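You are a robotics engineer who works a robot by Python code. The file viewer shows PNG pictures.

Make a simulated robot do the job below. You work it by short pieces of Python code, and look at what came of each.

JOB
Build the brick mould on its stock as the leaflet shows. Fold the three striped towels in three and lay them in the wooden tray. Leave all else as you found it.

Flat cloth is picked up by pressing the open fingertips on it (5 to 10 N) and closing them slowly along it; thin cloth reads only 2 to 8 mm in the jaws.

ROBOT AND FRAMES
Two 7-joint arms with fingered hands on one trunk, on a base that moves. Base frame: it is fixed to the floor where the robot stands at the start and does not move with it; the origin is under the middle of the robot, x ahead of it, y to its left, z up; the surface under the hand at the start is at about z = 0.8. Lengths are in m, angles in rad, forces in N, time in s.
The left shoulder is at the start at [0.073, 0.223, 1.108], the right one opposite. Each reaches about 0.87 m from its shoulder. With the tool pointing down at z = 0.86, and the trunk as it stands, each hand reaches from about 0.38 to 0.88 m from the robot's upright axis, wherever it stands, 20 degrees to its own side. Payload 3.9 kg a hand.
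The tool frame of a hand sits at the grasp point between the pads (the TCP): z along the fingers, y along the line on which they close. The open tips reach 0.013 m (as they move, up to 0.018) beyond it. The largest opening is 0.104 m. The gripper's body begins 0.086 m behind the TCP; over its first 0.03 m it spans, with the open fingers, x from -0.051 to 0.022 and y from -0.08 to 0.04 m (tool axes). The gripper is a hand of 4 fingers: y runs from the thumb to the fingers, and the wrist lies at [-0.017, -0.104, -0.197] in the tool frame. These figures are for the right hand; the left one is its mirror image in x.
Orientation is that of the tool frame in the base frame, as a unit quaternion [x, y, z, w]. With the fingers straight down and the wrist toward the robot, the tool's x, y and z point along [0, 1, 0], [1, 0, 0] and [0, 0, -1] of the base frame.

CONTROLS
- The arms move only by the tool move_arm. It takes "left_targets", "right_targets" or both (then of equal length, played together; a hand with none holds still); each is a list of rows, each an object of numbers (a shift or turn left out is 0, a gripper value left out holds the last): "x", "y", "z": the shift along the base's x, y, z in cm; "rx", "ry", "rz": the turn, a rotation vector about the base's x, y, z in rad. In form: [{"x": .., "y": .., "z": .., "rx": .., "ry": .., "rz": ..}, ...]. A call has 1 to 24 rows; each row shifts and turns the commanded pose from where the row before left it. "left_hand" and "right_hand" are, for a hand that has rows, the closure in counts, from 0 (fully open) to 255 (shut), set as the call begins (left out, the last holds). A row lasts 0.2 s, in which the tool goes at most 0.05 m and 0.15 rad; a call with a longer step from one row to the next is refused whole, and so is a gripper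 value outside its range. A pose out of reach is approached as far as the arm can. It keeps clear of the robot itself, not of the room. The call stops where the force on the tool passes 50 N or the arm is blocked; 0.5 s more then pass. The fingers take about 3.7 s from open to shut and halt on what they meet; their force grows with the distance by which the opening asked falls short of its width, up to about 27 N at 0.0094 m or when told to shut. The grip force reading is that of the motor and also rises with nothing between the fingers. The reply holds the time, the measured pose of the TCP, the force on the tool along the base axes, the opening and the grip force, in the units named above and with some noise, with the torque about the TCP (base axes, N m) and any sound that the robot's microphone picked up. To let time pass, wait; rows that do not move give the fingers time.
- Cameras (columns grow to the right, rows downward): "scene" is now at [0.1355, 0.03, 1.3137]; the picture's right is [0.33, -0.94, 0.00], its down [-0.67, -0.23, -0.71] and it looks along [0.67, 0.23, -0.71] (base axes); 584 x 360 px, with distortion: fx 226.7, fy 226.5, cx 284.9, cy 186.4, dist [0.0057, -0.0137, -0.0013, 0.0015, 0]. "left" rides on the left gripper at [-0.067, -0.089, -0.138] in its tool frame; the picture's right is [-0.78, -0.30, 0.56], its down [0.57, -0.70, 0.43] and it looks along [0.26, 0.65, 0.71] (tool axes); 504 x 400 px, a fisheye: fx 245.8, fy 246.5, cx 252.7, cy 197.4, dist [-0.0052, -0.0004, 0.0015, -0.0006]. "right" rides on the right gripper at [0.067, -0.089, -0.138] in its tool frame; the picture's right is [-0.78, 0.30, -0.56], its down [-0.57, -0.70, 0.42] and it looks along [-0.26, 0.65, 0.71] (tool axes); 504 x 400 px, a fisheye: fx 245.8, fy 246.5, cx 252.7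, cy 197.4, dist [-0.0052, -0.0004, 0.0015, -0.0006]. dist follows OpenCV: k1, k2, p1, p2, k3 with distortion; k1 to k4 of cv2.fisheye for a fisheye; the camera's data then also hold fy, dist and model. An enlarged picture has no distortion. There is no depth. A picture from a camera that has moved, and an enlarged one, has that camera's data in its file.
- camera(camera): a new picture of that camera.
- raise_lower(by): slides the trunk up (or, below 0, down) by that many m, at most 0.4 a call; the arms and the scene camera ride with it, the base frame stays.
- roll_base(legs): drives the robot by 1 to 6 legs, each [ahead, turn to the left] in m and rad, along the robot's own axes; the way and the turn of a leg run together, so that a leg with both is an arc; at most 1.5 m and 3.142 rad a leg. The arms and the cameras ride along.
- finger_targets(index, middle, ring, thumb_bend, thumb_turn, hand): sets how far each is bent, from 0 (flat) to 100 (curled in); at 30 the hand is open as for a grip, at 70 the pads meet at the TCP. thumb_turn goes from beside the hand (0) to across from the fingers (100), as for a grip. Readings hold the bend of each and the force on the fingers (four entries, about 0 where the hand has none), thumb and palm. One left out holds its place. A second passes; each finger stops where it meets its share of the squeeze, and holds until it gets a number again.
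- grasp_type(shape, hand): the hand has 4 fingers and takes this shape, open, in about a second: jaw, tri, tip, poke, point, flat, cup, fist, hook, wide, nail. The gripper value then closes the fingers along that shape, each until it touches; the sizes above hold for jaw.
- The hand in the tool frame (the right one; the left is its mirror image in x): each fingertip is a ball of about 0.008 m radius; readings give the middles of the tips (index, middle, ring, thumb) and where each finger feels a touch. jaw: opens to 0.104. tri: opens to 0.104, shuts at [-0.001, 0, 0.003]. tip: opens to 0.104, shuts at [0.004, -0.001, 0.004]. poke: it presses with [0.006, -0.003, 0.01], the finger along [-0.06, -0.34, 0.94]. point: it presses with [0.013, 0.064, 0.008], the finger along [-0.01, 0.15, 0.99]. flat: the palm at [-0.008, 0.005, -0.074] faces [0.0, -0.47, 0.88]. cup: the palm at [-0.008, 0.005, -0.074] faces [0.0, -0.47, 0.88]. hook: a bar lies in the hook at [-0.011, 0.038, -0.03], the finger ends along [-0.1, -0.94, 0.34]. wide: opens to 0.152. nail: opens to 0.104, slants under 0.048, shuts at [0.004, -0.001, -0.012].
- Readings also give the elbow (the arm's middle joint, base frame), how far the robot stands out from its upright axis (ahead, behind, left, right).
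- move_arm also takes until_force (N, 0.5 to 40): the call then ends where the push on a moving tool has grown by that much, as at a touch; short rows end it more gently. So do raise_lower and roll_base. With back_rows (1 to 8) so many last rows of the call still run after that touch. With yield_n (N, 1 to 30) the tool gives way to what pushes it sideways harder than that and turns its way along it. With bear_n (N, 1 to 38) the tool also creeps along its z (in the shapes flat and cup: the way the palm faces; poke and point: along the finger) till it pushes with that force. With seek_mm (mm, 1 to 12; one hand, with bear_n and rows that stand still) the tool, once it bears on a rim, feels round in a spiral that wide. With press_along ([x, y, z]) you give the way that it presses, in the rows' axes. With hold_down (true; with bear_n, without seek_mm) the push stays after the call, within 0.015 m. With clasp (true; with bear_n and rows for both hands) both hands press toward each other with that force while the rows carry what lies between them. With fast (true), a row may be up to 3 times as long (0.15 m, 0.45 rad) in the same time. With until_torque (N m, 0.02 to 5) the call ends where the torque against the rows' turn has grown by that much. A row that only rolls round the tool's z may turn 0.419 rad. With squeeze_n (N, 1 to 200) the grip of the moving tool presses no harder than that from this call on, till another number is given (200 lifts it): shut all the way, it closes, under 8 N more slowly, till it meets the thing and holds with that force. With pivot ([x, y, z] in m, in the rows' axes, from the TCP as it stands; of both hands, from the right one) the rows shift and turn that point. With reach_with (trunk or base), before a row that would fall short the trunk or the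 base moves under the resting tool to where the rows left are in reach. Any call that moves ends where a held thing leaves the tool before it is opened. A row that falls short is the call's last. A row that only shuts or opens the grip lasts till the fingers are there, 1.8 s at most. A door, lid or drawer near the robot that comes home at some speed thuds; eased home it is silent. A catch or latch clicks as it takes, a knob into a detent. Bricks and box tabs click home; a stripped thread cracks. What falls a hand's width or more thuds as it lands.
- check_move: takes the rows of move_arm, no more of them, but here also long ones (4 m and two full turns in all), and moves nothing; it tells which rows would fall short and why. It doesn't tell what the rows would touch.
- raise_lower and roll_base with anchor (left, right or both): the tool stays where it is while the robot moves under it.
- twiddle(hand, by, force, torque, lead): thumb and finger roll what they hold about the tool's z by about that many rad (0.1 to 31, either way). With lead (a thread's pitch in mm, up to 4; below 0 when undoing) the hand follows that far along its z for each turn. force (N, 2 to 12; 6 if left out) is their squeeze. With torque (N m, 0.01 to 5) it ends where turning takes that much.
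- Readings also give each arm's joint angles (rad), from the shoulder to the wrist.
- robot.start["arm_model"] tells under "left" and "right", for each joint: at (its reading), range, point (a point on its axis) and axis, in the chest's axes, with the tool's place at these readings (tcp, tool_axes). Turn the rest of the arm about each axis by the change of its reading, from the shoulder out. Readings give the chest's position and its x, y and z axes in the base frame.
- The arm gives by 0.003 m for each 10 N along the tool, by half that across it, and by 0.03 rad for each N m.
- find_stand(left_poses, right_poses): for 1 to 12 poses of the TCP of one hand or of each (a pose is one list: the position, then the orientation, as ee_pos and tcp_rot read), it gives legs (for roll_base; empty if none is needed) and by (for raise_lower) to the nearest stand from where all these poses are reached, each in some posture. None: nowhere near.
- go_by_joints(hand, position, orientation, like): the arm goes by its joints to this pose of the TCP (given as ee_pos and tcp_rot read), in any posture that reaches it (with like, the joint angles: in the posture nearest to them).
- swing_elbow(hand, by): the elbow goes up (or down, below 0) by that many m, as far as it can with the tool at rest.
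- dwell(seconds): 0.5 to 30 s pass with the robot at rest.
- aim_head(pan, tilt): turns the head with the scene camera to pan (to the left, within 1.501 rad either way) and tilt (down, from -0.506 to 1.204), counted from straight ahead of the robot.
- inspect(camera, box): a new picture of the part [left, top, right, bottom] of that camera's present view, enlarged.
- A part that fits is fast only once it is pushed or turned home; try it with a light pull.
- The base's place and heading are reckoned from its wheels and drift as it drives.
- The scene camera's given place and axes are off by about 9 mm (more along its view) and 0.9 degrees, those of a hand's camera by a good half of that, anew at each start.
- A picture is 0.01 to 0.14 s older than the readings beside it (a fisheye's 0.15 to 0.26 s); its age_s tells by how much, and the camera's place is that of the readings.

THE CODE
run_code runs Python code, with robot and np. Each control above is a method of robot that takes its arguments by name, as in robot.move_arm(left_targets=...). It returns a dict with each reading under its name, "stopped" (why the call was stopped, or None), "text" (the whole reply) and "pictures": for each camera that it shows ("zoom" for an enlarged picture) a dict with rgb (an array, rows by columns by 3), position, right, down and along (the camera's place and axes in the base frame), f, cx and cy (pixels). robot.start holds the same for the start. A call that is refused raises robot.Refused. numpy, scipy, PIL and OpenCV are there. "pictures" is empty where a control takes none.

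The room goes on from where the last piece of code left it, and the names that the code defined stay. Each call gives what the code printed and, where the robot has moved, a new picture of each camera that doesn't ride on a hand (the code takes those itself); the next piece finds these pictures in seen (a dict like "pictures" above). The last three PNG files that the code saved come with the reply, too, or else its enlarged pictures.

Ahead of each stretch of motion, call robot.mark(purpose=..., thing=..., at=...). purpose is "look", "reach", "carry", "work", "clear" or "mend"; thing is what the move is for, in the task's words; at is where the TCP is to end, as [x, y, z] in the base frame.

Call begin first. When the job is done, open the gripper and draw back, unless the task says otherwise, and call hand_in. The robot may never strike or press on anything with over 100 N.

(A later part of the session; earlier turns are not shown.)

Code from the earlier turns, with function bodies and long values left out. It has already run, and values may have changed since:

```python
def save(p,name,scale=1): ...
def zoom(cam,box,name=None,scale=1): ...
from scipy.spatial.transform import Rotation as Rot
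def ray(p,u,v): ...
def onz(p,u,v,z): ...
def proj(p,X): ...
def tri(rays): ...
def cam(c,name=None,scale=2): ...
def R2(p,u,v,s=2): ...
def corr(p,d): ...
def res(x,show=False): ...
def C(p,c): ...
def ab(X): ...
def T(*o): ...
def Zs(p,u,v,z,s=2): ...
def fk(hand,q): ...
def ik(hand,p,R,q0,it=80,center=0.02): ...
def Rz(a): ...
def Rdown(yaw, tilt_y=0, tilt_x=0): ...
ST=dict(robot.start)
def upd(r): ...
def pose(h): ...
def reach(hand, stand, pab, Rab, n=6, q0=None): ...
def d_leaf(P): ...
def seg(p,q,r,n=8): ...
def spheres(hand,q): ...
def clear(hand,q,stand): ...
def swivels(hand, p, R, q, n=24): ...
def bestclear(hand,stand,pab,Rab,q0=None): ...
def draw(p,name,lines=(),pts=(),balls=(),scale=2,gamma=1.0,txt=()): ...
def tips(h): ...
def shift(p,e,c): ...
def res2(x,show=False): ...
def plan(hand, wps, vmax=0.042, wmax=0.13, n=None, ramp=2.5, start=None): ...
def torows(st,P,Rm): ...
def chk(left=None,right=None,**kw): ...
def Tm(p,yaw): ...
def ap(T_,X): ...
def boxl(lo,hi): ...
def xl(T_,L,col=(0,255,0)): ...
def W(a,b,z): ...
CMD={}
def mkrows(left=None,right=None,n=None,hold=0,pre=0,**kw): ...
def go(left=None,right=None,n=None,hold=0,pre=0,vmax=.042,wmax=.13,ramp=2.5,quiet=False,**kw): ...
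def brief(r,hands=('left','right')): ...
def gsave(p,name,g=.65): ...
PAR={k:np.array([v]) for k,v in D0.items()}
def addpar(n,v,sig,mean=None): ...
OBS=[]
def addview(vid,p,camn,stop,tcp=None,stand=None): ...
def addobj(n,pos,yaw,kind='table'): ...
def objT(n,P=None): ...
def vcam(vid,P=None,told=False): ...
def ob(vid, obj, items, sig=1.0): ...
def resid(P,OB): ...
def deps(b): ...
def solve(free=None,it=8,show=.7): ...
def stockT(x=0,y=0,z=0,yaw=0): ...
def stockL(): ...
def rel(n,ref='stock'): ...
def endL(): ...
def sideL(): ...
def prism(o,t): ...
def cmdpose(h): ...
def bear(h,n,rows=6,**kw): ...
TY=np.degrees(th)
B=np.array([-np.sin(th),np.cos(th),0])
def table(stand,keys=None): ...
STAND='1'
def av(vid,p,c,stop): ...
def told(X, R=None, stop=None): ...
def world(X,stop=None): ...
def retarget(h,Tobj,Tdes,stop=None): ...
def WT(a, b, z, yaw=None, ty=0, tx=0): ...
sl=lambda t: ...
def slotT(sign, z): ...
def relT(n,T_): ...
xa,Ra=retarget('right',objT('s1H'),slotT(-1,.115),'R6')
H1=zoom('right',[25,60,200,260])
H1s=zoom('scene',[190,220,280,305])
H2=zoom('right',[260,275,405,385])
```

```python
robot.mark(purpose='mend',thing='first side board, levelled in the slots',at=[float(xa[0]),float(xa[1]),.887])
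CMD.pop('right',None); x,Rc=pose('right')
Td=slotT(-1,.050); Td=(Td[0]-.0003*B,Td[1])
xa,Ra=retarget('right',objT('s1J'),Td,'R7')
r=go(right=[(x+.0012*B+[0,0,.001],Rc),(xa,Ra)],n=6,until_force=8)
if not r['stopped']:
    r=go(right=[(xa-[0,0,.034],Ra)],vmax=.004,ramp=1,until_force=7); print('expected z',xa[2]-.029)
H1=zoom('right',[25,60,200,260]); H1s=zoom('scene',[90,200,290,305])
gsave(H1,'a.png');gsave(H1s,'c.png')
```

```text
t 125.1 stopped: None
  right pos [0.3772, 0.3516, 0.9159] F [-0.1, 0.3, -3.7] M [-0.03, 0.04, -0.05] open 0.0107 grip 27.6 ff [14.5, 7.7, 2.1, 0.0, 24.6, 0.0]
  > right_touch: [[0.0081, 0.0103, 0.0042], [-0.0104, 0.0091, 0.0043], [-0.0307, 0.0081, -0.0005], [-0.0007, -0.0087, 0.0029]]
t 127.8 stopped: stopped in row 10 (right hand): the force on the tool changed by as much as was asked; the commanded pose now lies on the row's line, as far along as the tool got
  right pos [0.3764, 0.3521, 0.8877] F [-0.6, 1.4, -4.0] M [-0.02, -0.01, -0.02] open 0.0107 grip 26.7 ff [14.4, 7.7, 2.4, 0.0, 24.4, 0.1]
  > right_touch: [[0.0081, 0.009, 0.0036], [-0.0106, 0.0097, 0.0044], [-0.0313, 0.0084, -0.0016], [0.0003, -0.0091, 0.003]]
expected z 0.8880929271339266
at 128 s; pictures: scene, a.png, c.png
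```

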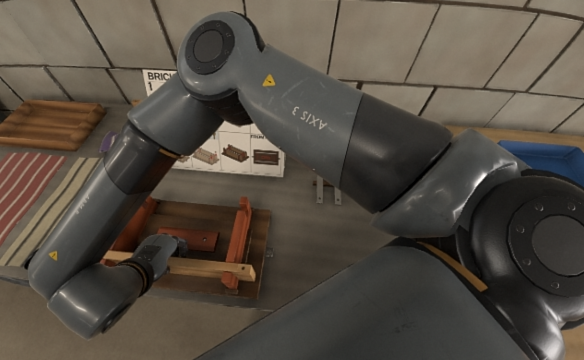

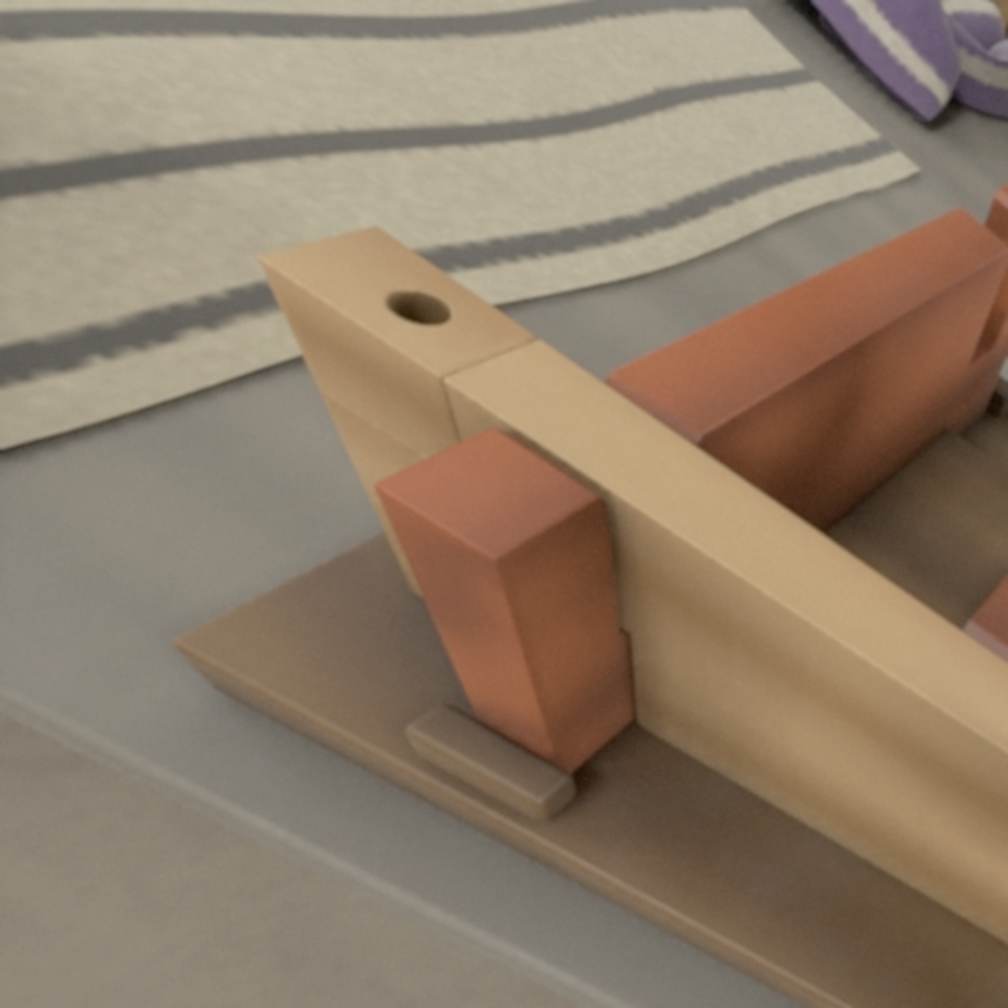

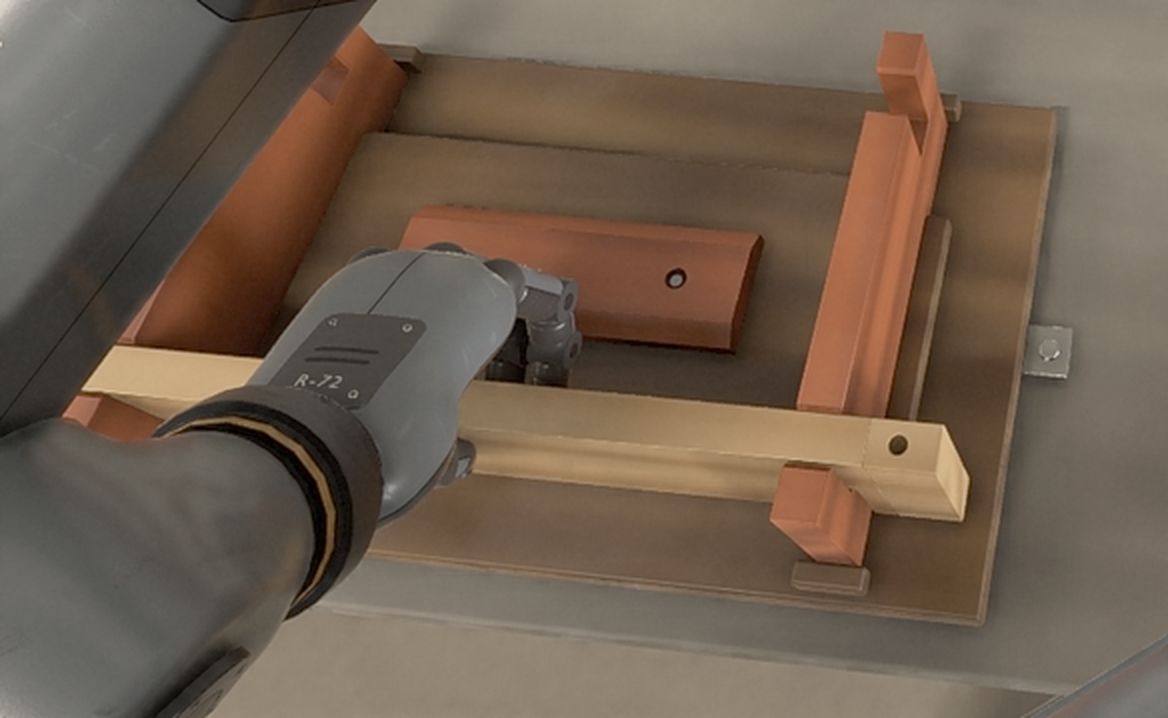

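```python
LF=np.array([[0.762,0.034,0.80],[0.919,0.034,1.066],[0.932,0.462,1.066],[0.775,0.462,0.80]])
qR=np.array(ST['right_joint angles']); print(qR)
for stand in [(.207,.5,90,.12),(.207,.62,90,.12),(.207,.62,70,.12),(.207,.75,90,.12),(.207,.62,90,.25)]:
    o=[]
    for pb in(.445,.465):
      for ty in (-15,-30,-45):
        R_=Rdown(-2.5,ty)
        b=bestclear('right',stand,(1.007,pb,.868),R_,q0=qR)
        if b: o.append((pb,ty,b[0],b[1],b[2].tolist()))
    print(stand); [print('   ',x) for x in o]
print(Rdown(0,-30)@[-.017,-.104,-.197])
for stand in [(.207,.0,90,.12),(.207,.15,90,.12),(.207,.3,90,.12),(.207,.45,90,.12),(.207,0.0,60,.12),(.207,-.044,35,.12)]:
    for z in(.99,.89):
        b=reach('right',stand,(.591,.28,z),Rdown(0,-30),n=1,q0=qR); print(stand,z,b and (b[0],b[1].round(2)))
```

```text
[ 1.799  0.07  -1.756  1.602 -1.883  1.504 -0.618]
(0.207, 0.5, 90, 0.12)
    (0.445, -30, 0.015, 0.014, [-1.13, 2.05, -0.72, 1.26, -1.19, 0.23, -2.02])
    (0.445, -45, 0.03, 0.03, [-1.1, 1.89, -0.4, 1.17, -1.69, 0.71, -1.94])
    (0.465, -15, -0.013, -0.013, [0.8, 2.1, -2.51, 1.31, -0.96, 0.06, -2.43])
    (0.465, -30, 0.03, 0.03, [-0.67, 2.02, -1.04, 1.27, -1.37, 0.34, -1.95])
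    (0.465, -45, 0.03, 0.03, [-1.05, 1.88, -0.39, 1.17, -1.72, 0.77, -1.95])
(0.207, 0.62, 90, 0.12)
    (0.445, -45, 0.03, 0.03, [0.21, 1.85, -2.12, 1.14, -1.58, 0.33, -1.88])
    (0.465, -30, 0.031, 0.031, [-1.11, 1.91, -0.95, 1.23, -0.8, -0.0, -2.43])
    (0.465, -45, 0.03, 0.03, [0.45, 1.86, -2.32, 1.15, -1.6, 0.37, -1.88])
(0.207, 0.62, 70, 0.12)
    (0.445, -15, -0.026, -0.028, [-0.02, 2.05, -1.58, 1.39, -0.53, -0.04, -2.98])
    (0.445, -30, 0.014, 0.014, [-0.97, 2.07, -0.47, 1.26, -1.68, 0.4, -1.92])
    (0.445, -45, 0.03, 0.03, [-0.73, 1.84, -0.32, 1.25, -2.1, 0.89, -2.02])
    (0.465, -15, -0.012, -0.012, [0.79, 2.06, -2.1, 1.31, -1.56, 0.23, -2.18])
    (0.465, -30, 0.03, 0.03, [-0.57, 2.01, -0.72, 1.3, -1.79, 0.51, -1.93])
    (0.465, -45, 0.03, 0.03, [-0.67, 1.81, -0.32, 1.26, -2.13, 0.95, -2.04])
(0.207, 0.75, 90, 0.12)
(0.207, 0.62, 90, 0.25)
    (0.445, -45, 0.03, 0.03, [-0.29, 1.41, -1.44, 0.7, -1.68, 0.46, -1.92])
    (0.465, -15, -0.008, -0.008, [0.11, 1.36, -2.55, 0.76, -1.39, -0.33, -1.2])
    (0.465, -45, 0.03, 0.03, [-0.13, 1.44, -1.67, 0.73, -1.59, 0.45, -1.9])
[-0.104   0.0838  0.1791]
(0.207, 0.0, 90, 0.12) 0.99 (0.07, array([ 1.37,  1.79, -1.65,  2.21, -1.75,  1.94, -1.07]))
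(0.207, 0.0, 90, 0.12) 0.89 (0.27, array([ 1.23,  1.58, -1.77,  2.08, -1.86,  1.74, -0.94]))
(0.207, 0.15, 90, 0.12) 0.99 None
(0.207, 0.15, 90, 0.12) 0.89 (0.02, array([ 0.59,  1.89, -1.37,  2.49, -2.06,  1.67, -0.79]))
(0.207, 0.3, 90, 0.12) 0.99 None
(0.207, 0.3, 90, 0.12) 0.89 None
(0.207, 0.45, 90, 0.12) 0.99 None
(0.207, 0.45, 90, 0.12) 0.89 None
(0.207, 0.0, 60, 0.12) 0.99 (0.29, array([ 1.93,  0.85, -2.05,  1.77, -1.5 ,  1.72, -1.16]))
(0.207, 0.0, 60, 0.12) 0.89 (0.37, array([ 1.68,  0.72, -2.03,  1.64, -1.64,  1.64, -1.08]))
(0.207, -0.044, 35, 0.12) 0.99 (0.31, array([ 1.98,  0.11, -1.95,  1.08, -1.43,  1.7 , -1.52]))
(0.207, -0.044, 35, 0.12) 0.89 (0.34, array([ 1.73, -0.  , -1.93,  0.92, -1.63,  1.67, -1.48]))
at 128 s; pictures: none, as the robot has not moved
```

```python
qL=np.array(ST['left_joint angles'])
def show(hand,stand,poses,q0):
    s_=f'{hand} {stand}: '
    for p,R_ in poses:
        b=reach(hand,stand,p,R_,n=1,q0=q0)
        if b: q0=b[1]; s_+=f'[m{b[0]} c{min(clear(hand,b[1],stand)):.3f} q{b[1].round(1).tolist()}] '
        else: s_+='[none] '
    print(s_)
for ty in(-30,):
    ps=[((.8,.66,.97),Rdown(-2.5,ty)),((1.007,.66,.97),Rdown(-2.5,ty)),((1.007,.46,.868),Rdown(-2.5,ty))]
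    for st in [(.22,.3,60,.12),(.22,.35,70,.12),(.22,.4,60,.12),(.22,.45,50,.12),(.22,.4,80,.12)]: show('right',st,ps,qR)
    ps+=[((.591,.28,.99),Rdown(0,ty)),((.591,.28,.89),Rdown(0,ty))]
    for st in [(.21,.42,-15,.12),(.21,.3,0,.12),(.24,.3,10,.12),(.21,.35,-10,.12),(.25,.25,10,.12),(.27,.2,20,.12)]: show('left',st,ps,qL)
```

```text
right (0.22, 0.3, 60, 0.12): [m0.35 c0.176 q[1.6, 0.8, -1.9, 1.1, -1.8, 1.7, -1.7]] [none] [m0.77 c0.022 q[1.2, 1.2, -1.7, 1.0, -2.0, 1.2, -2.0]] 
right (0.22, 0.35, 70, 0.12): [m0.32 c0.176 q[1.6, 1.3, -1.9, 1.5, -1.9, 1.7, -1.6]] [m0.61 c0.030 q[1.4, 1.2, -1.7, 0.7, -1.9, 1.4, -2.2]] [m0.8 c0.024 q[0.9, 1.6, -1.5, 1.2, -2.1, 1.2, -1.9]] 
right (0.22, 0.4, 60, 0.12): [m0.34 c0.176 q[1.7, 1.2, -1.9, 1.5, -1.9, 1.7, -1.6]] [m0.62 c0.030 q[1.4, 1.0, -1.8, 0.7, -1.9, 1.4, -2.2]] [m0.75 c0.024 q[1.1, 1.5, -1.6, 1.2, -2.1, 1.2, -2.0]] 
right (0.22, 0.45, 50, 0.12): [m0.37 c0.176 q[1.7, 1.0, -1.9, 1.5, -1.8, 1.6, -1.6]] [m0.63 c0.030 q[1.5, 0.9, -1.8, 0.7, -1.9, 1.4, -2.2]] [m0.72 c0.024 q[1.2, 1.4, -1.7, 1.2, -2.1, 1.2, -2.0]] 
right (0.22, 0.4, 80, 0.12): [m0.29 c0.176 q[1.2, 1.8, -1.5, 1.8, -2.0, 1.7, -1.6]] [m0.63 c0.030 q[1.1, 1.7, -1.5, 1.1, -2.0, 1.4, -2.1]] [m0.65 c0.027 q[0.3, 1.9, -1.3, 1.3, -1.9, 0.9, -1.9]] 
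left (0.21, 0.42, -15, 0.12): [m0.41 c0.163 q[-0.3, 1.2, 0.2, 2.1, 1.3, -0.8, 0.7]] [m1.05 c0.029 q[0.6, 1.0, -0.3, 1.2, 1.4, -1.0, 0.3]] [m1.05 c-0.004 q[0.7, 0.6, -0.6, 1.1, 1.0, -0.7, 0.7]] [m0.15 c0.068 q[-0.1, 0.1, -0.9, 2.4, -0.4, -1.6, 1.2]] [m0.31 c0.083 q[-0.2, 0.3, -1.0, 2.2, -0.4, -1.2, 1.4]] 
left (0.21, 0.3, 0, 0.12): [m0.77 c0.163 q[0.2, 1.2, -0.1, 1.7, 1.5, -0.9, 0.3]] [none] [none] [none] [m0.17 c0.083 q[-0.1, 0.5, -0.9, 2.3, -0.1, -1.1, 1.2]] 
left (0.24, 0.3, 10, 0.12): [m0.77 c0.163 q[0.4, 1.1, -0.4, 1.7, 1.5, -1.0, 0.3]] [none] [none] [m0.03 c0.136 q[0.1, 0.3, -1.0, 2.5, -0.1, -1.5, 1.1]] [m0.21 c0.083 q[-0.1, 0.4, -1.1, 2.3, -0.1, -1.1, 1.1]] 
left (0.21, 0.35, -10, 0.12): [m0.57 c0.163 q[-0.2, 1.2, 0.2, 1.9, 1.5, -0.9, 0.5]] [m0.79 c0.029 q[0.8, 0.9, -0.3, 0.8, 1.4, -1.0, 0.0]] [m0.93 c-0.004 q[0.8, 0.6, -0.5, 1.0, 1.1, -0.7, 0.4]] [m0.02 c0.156 q[-0.2, 0.1, -0.9, 2.5, -0.3, -1.5, 1.0]] [m0.19 c0.083 q[-0.3, 0.4, -0.9, 2.3, -0.3, -1.2, 1.3]] 
left (0.25, 0.25, 10, 0.12): [m0.86 c0.163 q[0.4, 1.1, -0.3, 1.6, 1.5, -1.0, 0.2]] [none] [none] [none] [m0.1 c0.083 q[-0.1, 0.6, -1.0, 2.4, -0.1, -1.1, 1.1]] 
left (0.27, 0.2, 20, 0.12): [m0.87 c0.163 q[0.6, 0.9, -0.4, 1.4, 1.6, -1.1, 0.0]] [none] [none] [none] [m0.07 c0.083 q[-0.0, 0.7, -1.0, 2.4, 0.1, -1.0, 1.0]]
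at 128 s; pictures: none, as the robot has not moved
```

```python
x,Rc=pose('right')
robot.mark(purpose='clear',thing='first side board',at=[float(v) for v in WT(.55,.20,1.04)])
r=go(right=[(x+[0,0,.06],Rc),WT(.56,.19,1.04,0)],pre=2,right_hand=140)
K1=zoom('scene',[70,170,300,305]); gsave(K1,'a.png',.75)
K2=zoom('right',[0,150,330,400]); gsave(K2,'b.png',.75)
```

```text
t 131.5 stopped: None
  right pos [0.5088, 0.2989, 1.0398] F [-0.2, -0.1, -0.3] M [0.03, -0.04, 0.0] open 0.0451 grip 0.2 ff [0.0, 0.1, 0.0, 0.0, 0.1, 0.0]
at 131 s; pictures: scene, a.png, b.png
```

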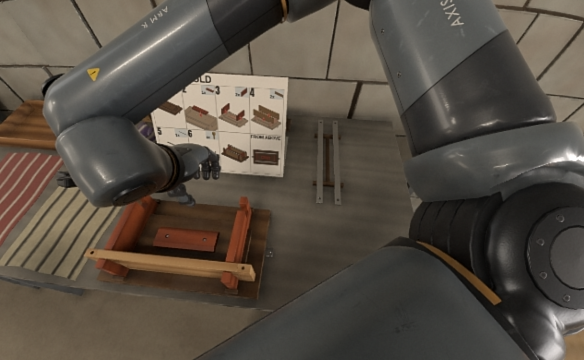

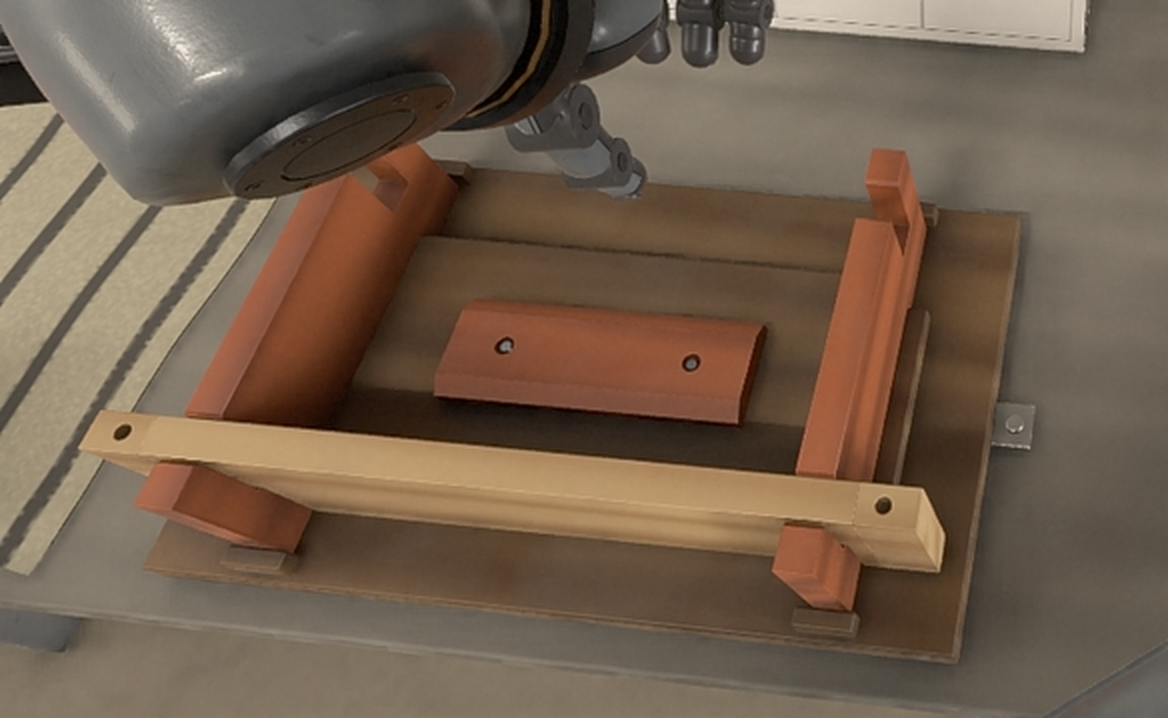

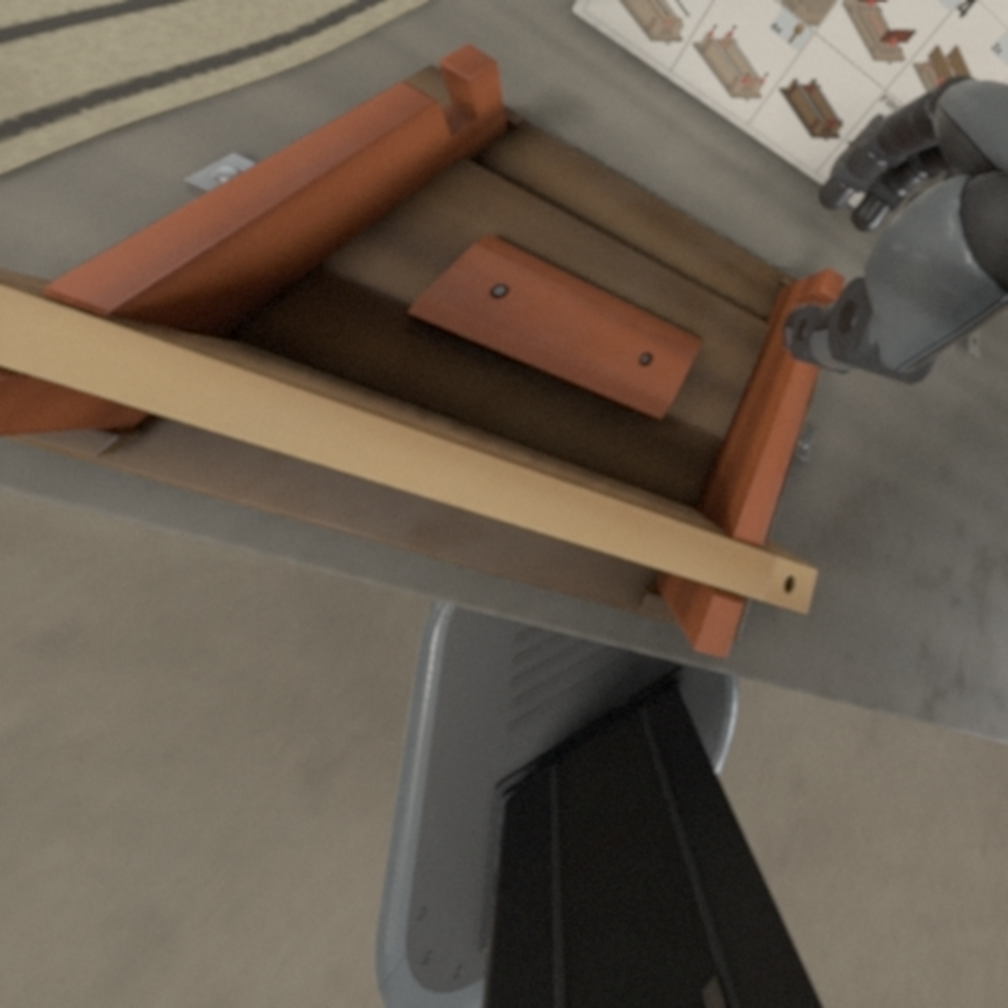

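```python
av('K3',K1,'scene','S2'); addobj('sFr',slotT(-1,.021)[0],TY+90,'free')
ob('K3','sFr',{'gS,0,gH':(122,432),'-gS,0,gH':(883,505),'-gL,-gT,gH':(923,489),'-gL,gT,0':(939,572),'gL,-gT,gH':(102,409),'gL,gT,gH':(78,449)})
ob('K3','stock',{'0,dS,dH':(506,346),'0,-dS,dH':(691,363),'0,-sy,sZ':(1014,424)})
def standnow():
    x,y,hd=ST['robot x, y, heading']; X=ab(world([x,y,0])); return (X[0],X[1],np.degrees(hd+PAR['B_'+STAND][2])-TY,ST['chest position'][2]-1.1077)
st=standnow(); print(st); STAND1=st
robot.mark(purpose='reach',thing='second side board behind the leaflet',at=[float(v) for v in WT(1.007,.46,.868)])
r=upd(robot.roll_base(legs=[[0.0,np.radians(88-st[2])],[0.43,0.0]])); CMD.clear(); brief(r); print(standnow())
r=upd(robot.aim_head(pan=-1.35,tilt=0.85))
cam('scene','b.png')
```

```text
(np.float64(0.20702510282121234), np.float64(-0.04453960247805284), np.float64(34.12141686498033), 0.11909999999999998)
t 136.6 stopped: None
  left pos [-0.4464, 0.7455, 1.0018] F [0.0, 0.0, 0.1] M [-0.01, 0.0, -0.02] open 0.0555 grip 0.0 ff [0.0, 0.0, 0.1, 0.0, 0.0, 0.1]
  right pos [0.0838, 0.8387, 1.0407] F [0.0, -0.2, -0.5] M [0.05, -0.02, -0.01] open 0.0451 grip 0.0 ff [0.0, 0.0, 0.0, 0.0, 0.0, 0.0]
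(np.float64(0.2301036866866496), np.float64(0.3872339365059451), np.float64(87.40649181214691), 0.11909999999999998)
at 138 s; pictures: scene, b.png
```

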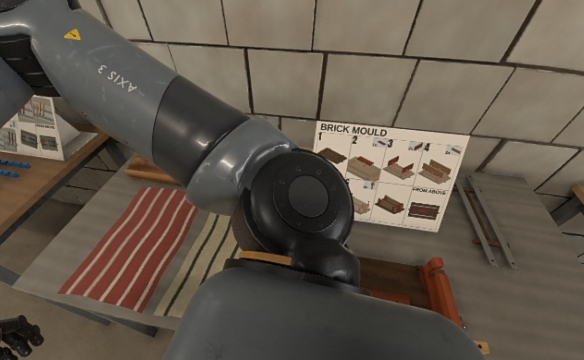

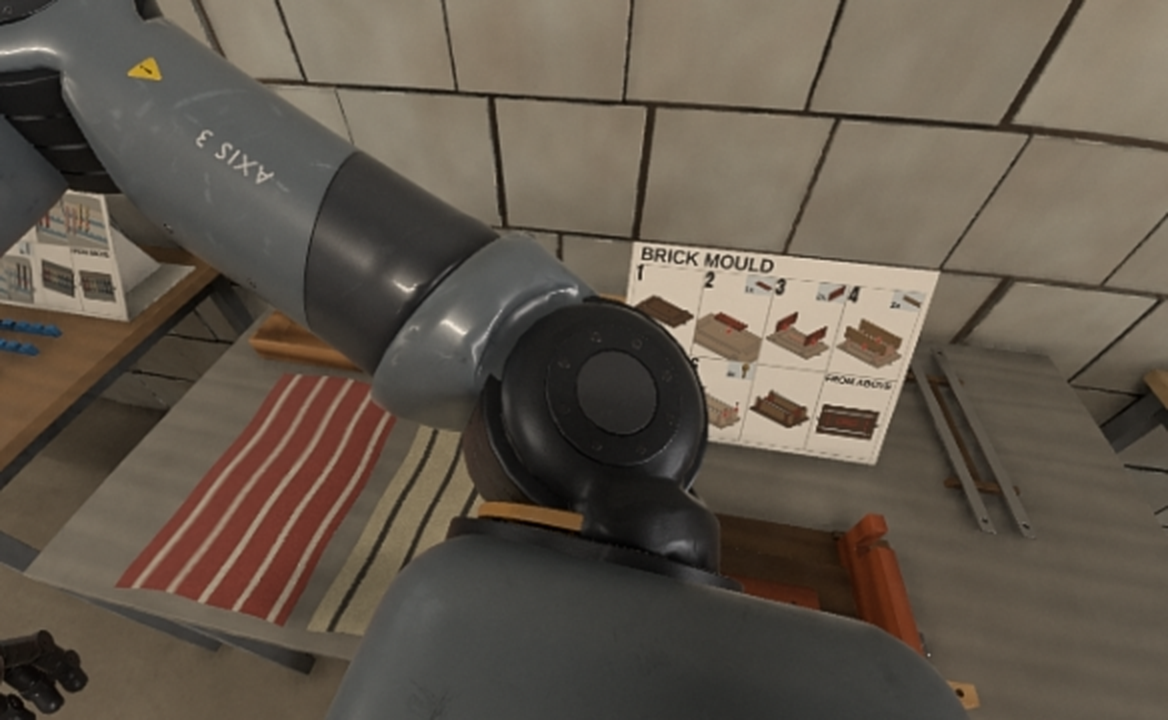

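```python
STAND='2'; addpar('B_2',PAR['B_1'].copy(),[.02,.02,.03])
G=zoom('scene',[410,160,530,290]); av('h0',G,'scene','S3')
draw(vcam('h0'),'a.png',pts=[ap(objT(n),[s_*PAR['gS'][0],0,PAR['bZ'][0]]) for n in('barA','barB') for s_ in(1,-1)],gamma=.75)
wp=[WT(.6,.78,1.04,20,-15),WT(.9,.70,1.02,-2.5,-30),WT(.985,.63,.99,-2.5,-30)]
chk(right=wp)
```

```text
rows [21]
every row is in reach
right fingertips at the last pose, as now bent (base frame): [[0.865, 0.828, 0.982], [0.868, 0.811, 0.992], [0.872, 0.795, 1.006], [0.804, 0.81, 0.988]]
at 138 s; pictures: scene, a.png
```

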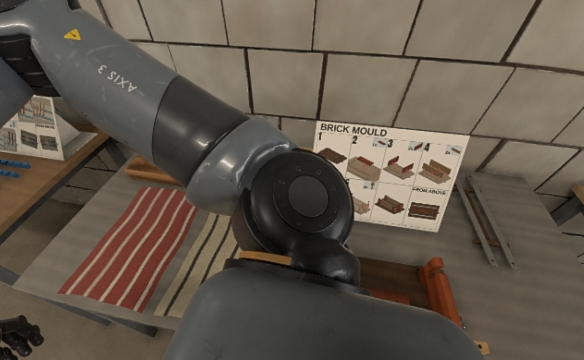

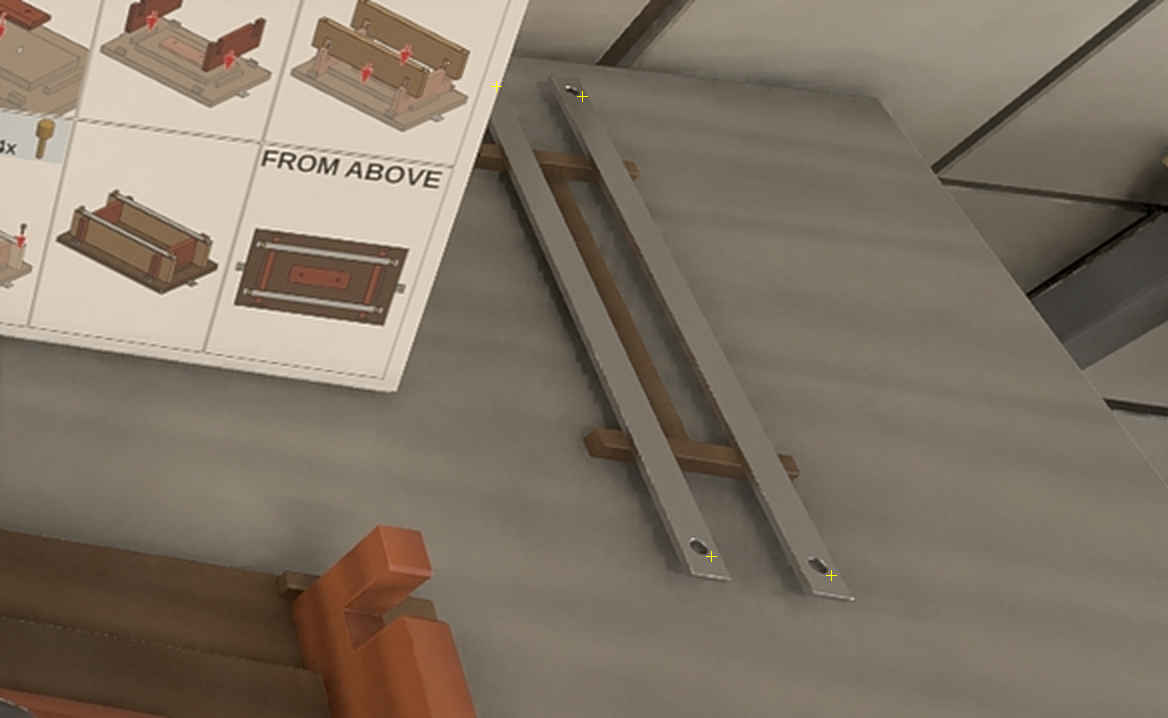

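```python
ob('h0','barA',{'-gS,0,bZ':(699,546)}); ob('h0','barB',{'-gS,0,bZ':(818,565),'gS,0,bZ':(572,90)}); ob('h0','eRgt',{'eL,eT,eH':(379,525),'eL,-eT,eH':(421,531)},2)
solve(free=['B_2','E_S3','O_sFr']); print(PAR['B_2'],standnow(),rel('sFr'))
wp=[WT(.6,.78,1.04,20,-15),WT(.9,.70,1.02,-2.5,-30),WT(.985,.63,.99,-2.5,-30)]
r=go(right=wp,hold=1); print(ST['right_joint angles'],ab(world(ST['right_elbow'])))
cam('right','a.png'); H1=zoom('right',[170,170,440,400]); gsave(H1,'b.png',.6)
```

```text
n 11 rms mm 0.28 []
[-0.0044 -0.0002 -0.0083] (np.float64(0.22722775485163066), np.float64(0.3862576822294954), np.float64(87.15960445680957), 0.11909999999999998) (array([-74. ,  -1.1,  20.8]), array([90.29,  0.02, -0.22]))
t 143.2 stopped: None
  right pos [0.8365, 0.8215, 0.9896] F [0.8, -1.9, -3.4] M [0.09, -0.17, 0.07] open 0.0451 grip 0.0 ff [0.0, 0.0, 0.0, 0.0, 0.0, 0.0]
[1.463, 1.96, -1.981, 1.304, -1.941, 1.363, -2.035] [0.7306 0.4507 1.3192]
at 143 s; pictures: scene, a.png, b.png
```

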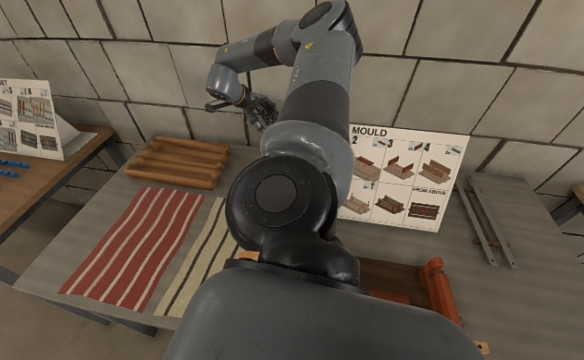

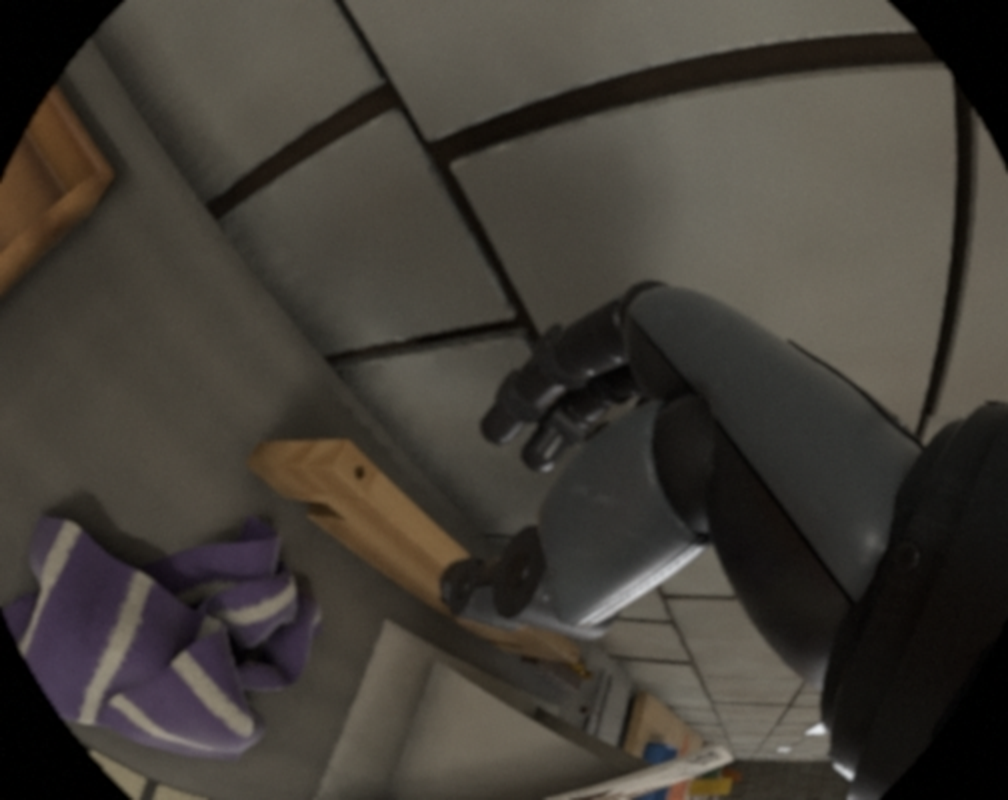

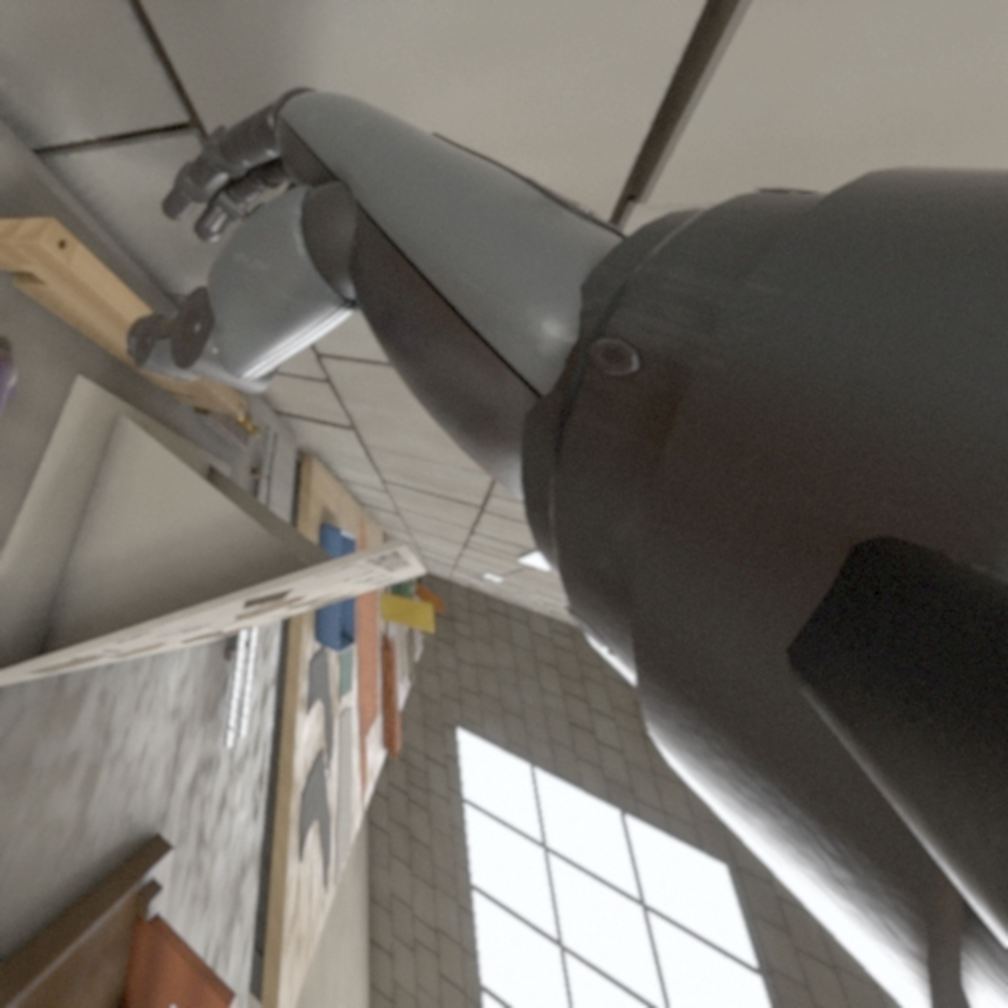

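```python
H1=zoom('right',[115,205,235,325]); H2=zoom('right',[245,295,325,375]); H3=zoom('right',[0,230,170,400])
gsave(H1,'a.png',.6);gsave(H2,'b.png',.6);gsave(H3,'c.png',.6)
```

```text
at 143 s; pictures: a.png, b.png, c.png
```

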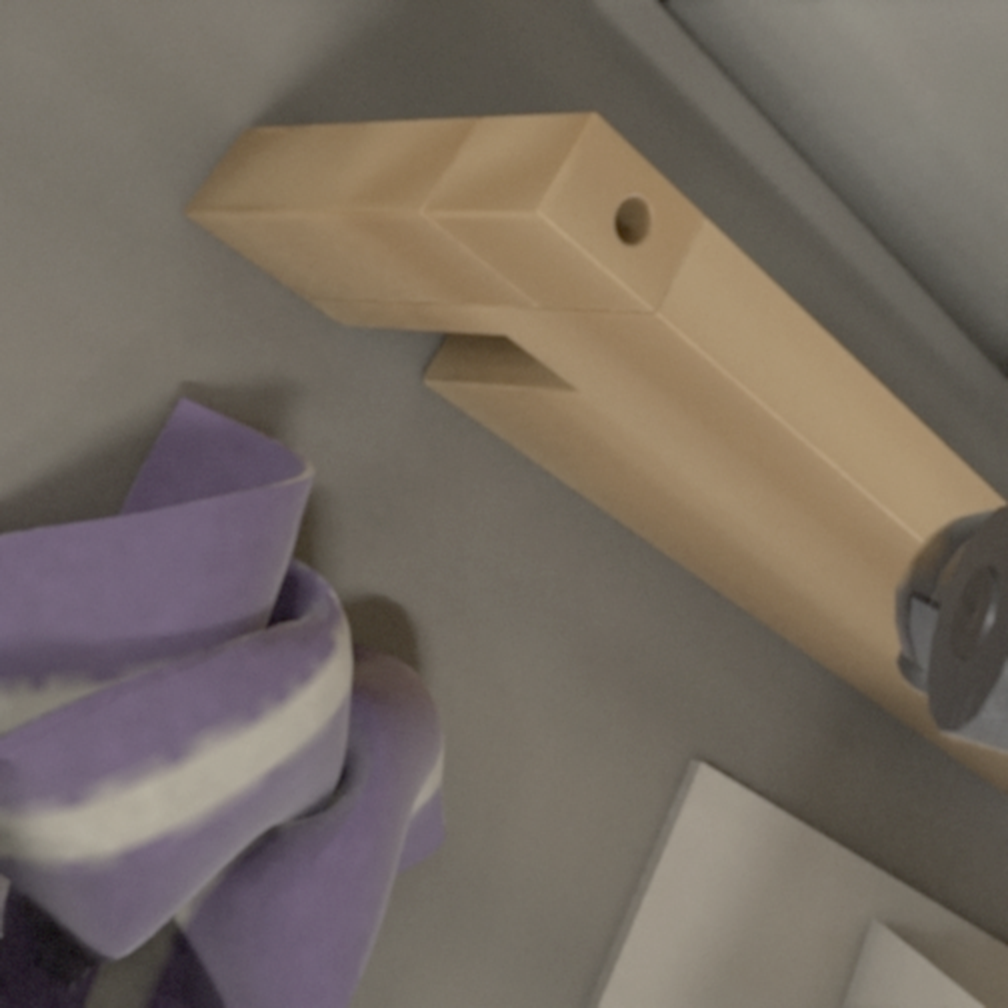

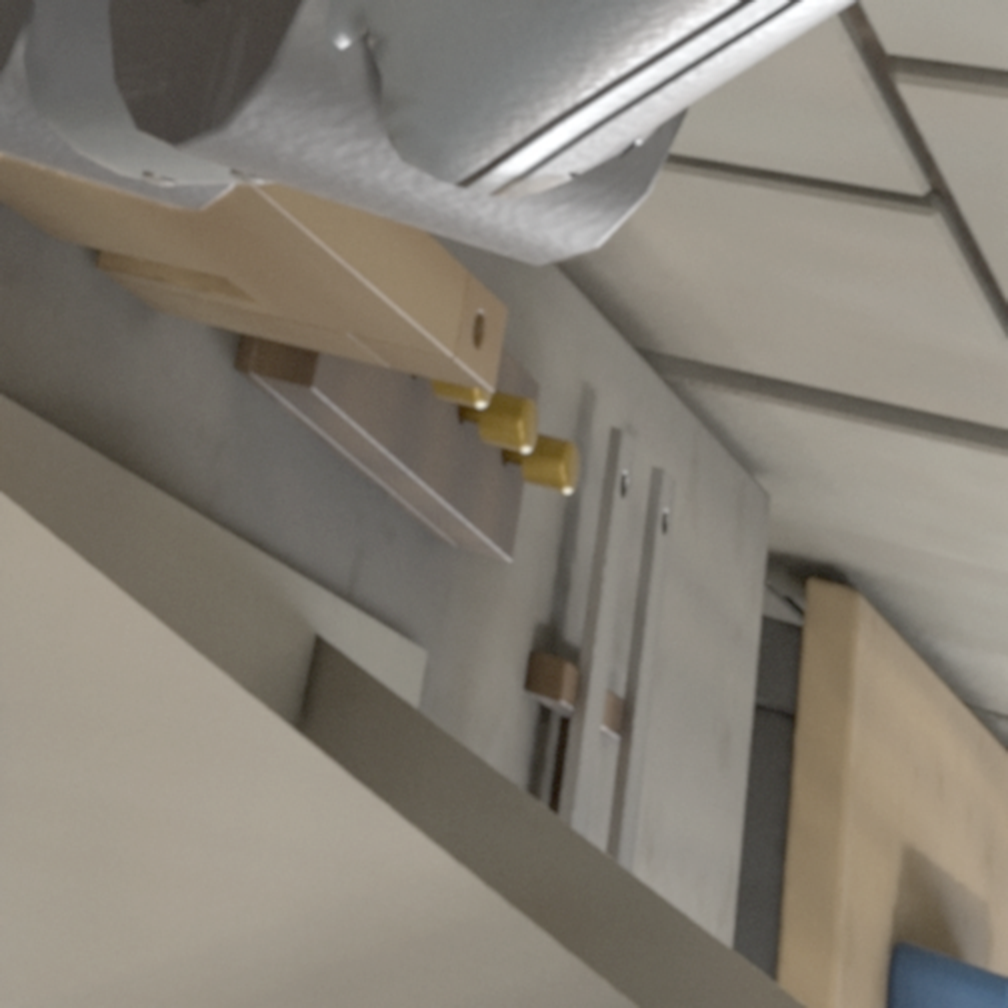

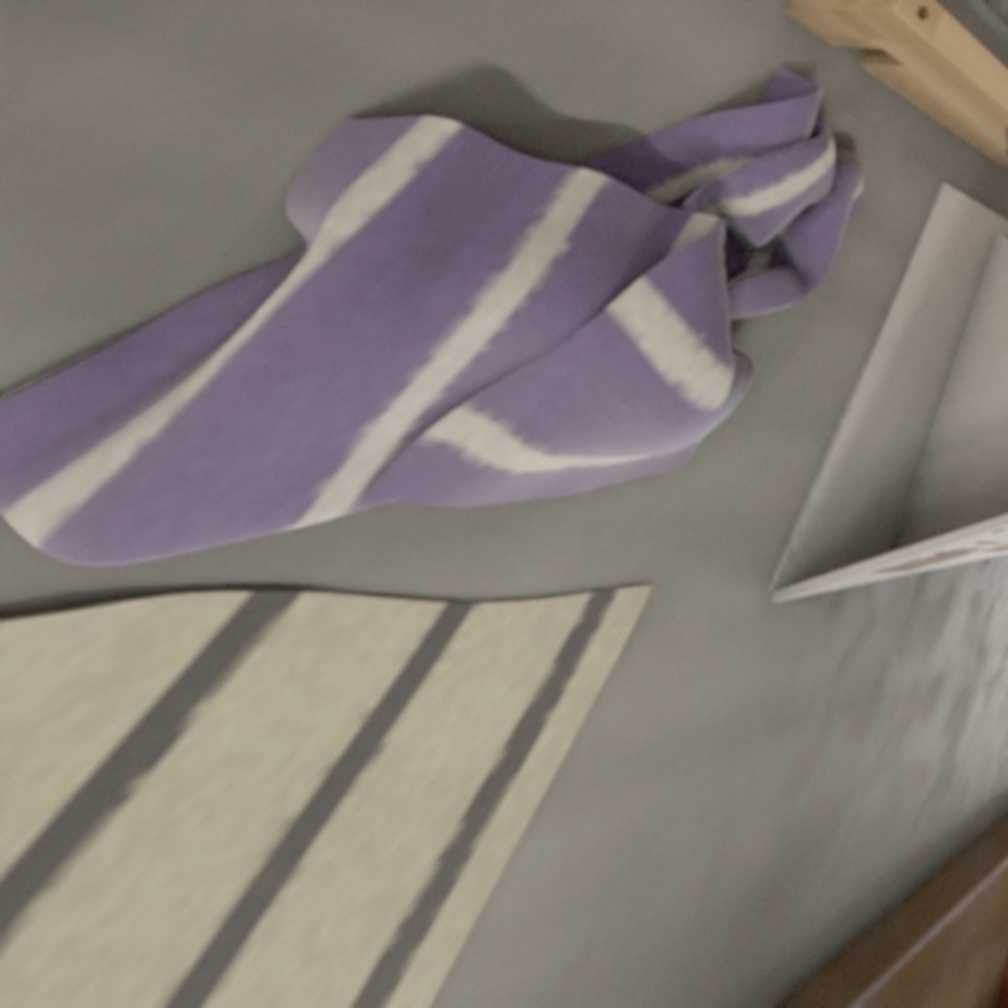

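```python
av('i1',H1,'right','R8');av('i2',H2,'right','R8');av('i3',H3,'right','R8')
addobj('s2',W(1.007,.437,.8),TY+87.5)
ob('i1','s2',{'gS,0,gH':(633,220),'gL,gT,gH':(538,212),'gL,-gT,gH':(597,112),'gL,gT,0':(185,211),'gL,-gT,0':(246,128),'gO,gT,gD':(506,336),'gI,gT,gD':(579,388)},.7)
ob('i2','s2',{'-gS,0,gH':(479,330),'-gL,gT,gH':(494,392),'-gL,-gT,gH':(506,309)},.7); ob('i2','barA',{'gS,0,bZ':(625,483)}); ob('i2','barB',{'gS,0,bZ':(666,521)})
ob('tmp','s2',{'gS,0,gH':(434,38),'gL,gT,0':(447,119),'gL,gT,gH':(418,41)},2)
solve(show=1.9); print(ab(objT('s2')[0]),np.degrees(PAR['O_s2'][5])-TY,PAR['E_R8'],PAR['B_2'])
i1,i2,i3=vcam('i1'),vcam('i2'),vcam('i3')
print('stand rear left',ab(Zs(i1,697,761,.804)),'gusset foot',ab(Zs(i1,876,919,.804)),'leaf front left',ab(Zs(i3,773,598,.802)),'stand rear right',ab(Zs(i2,427,653,.804)),'gusset R',ab(Zs(i2,318,636,.804)))
print('block',ab(Zs(i2,236,368,.8)),[ab(Zs(i2,*uv,.825)) for uv in((311,386),(512,561),(538,384))])
g3=vcam('G3')
print('pin top',tri([R2(i2,571,466),R2(g3,482,388)])[0].round(4),ab(tri([R2(i2,571,466),R2(g3,482,388)])[0]))
print('block corner',[ab(tri([R2(i2,*p_),R2(g3,*q_)])[0]) for p_,q_ in(((512,561),(489,487)),((538,384),(566,404)))])
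print('wall',ab(Zs(i1,600,8,.8)),ab(Zs(i1,1000,430,.8)),ab(Zs(i1,657,3,.8)),ab(Zs(i1,1000,372,.8)))
```

```text
n 493 rms mm 0.59 [('H1s', 'stock', '-sW,-sL,sH', np.float64(2.0)), ('a1s', 'stock', '-pW,-pL,pH', np.float64(2.0)), ('G1', 'stock', '-pW,-pL,pH', np.float64(2.2)), ('c1s', 'stock', '-sW,-sL,sH', np.float64(2.0)), ('tmp', 's2', 'gL,gT,0', np.float64(3.0)), ('tmp', 's2', 'gL,gT,gH', np.float64(1.9))]
[1.005  0.4399 0.8   ] 90.42098526918559 [-0.0024 -0.0006 -0.0011  0.0019  0.0072 -0.0053] [-0.006   0.     -0.0087]
stand rear left [0.9627 0.4594 0.804 ] gusset foot [0.953  0.3747 0.804 ] leaf front left [0.7714 0.4537 0.802 ] stand rear right [0.9624 0.0413 0.804 ] gusset R [0.9522 0.124  0.804 ]
block [0.9977 0.2019 0.8   ] [array([0.9969, 0.2081, 0.825 ]), array([0.9917, 0.039 , 0.825 ]), array([1.0405, 0.0398, 0.825 ])]
pin top [0.9867 0.2567 0.8441] [1.0181 0.0541 0.8441]
block corner [array([0.9929, 0.0352, 0.8241]), array([1.0421, 0.0299, 0.8214])]
wall [1.081 0.581 0.8  ] [1.0792 0.3892 0.8   ] [1.0928 0.5689 0.8   ] [1.0929 0.3988 0.8   ]
at 143 s; pictures: none, as the robot has not moved
```

```python
E=PAR['E_R8'][:3].copy()
def WE(a,b,z,yaw,ty=0,tx=0,E_=None):
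    p,R_=WT(a,b,z,yaw,ty,tx); return p-(E if E_ is None else E_),R_
wp=[WE(1.004,.52,.945,.4,-30),WE(1.005,.475,.895,.4,-30),WE(1.005,.455,.860,.4,-30)]
chk(right=wp,vmax=.025)
r=go(right=wp,vmax=.025,right_hand=150,hold=1); print(ST['right_joint angles'],ab(world(ST['right_elbow'])),clear('right',np.array(ST['right_joint angles']),standnow()))
V=zoom('right',[20,100,360,400]); av('j1',V,'right','R9'); PAR['E_R9'][:]=PAR['E_R8']; draw(vcam('j1'),'a.png',lines=xl(objT('s2'),sideL()),gamma=.6); cam('right','b.png')
```

```text
rows [12]
every row is in reach
right fingertips at the last pose, as now bent (base frame): [[0.925, 0.668, 0.852], [0.929, 0.651, 0.863], [0.933, 0.635, 0.877], [0.865, 0.647, 0.858]]
t 146.0 stopped: None
  right pos [0.896, 0.6558, 0.8615] F [0.7, -2.1, -3.3] M [0.15, -0.19, 0.1] open 0.0411 grip 0.1 ff [0.0, 0.1, 0.0, 0.0, 0.1, 0.1]
[1.073, 2.0, -2.203, 1.351, -1.897, 0.775, -1.843] [0.7294 0.4282 1.3138] (0.02118913647802939, 0.03145820199160078, 0.0683735495635085)
at 146 s; pictures: scene, a.png, b.png
```

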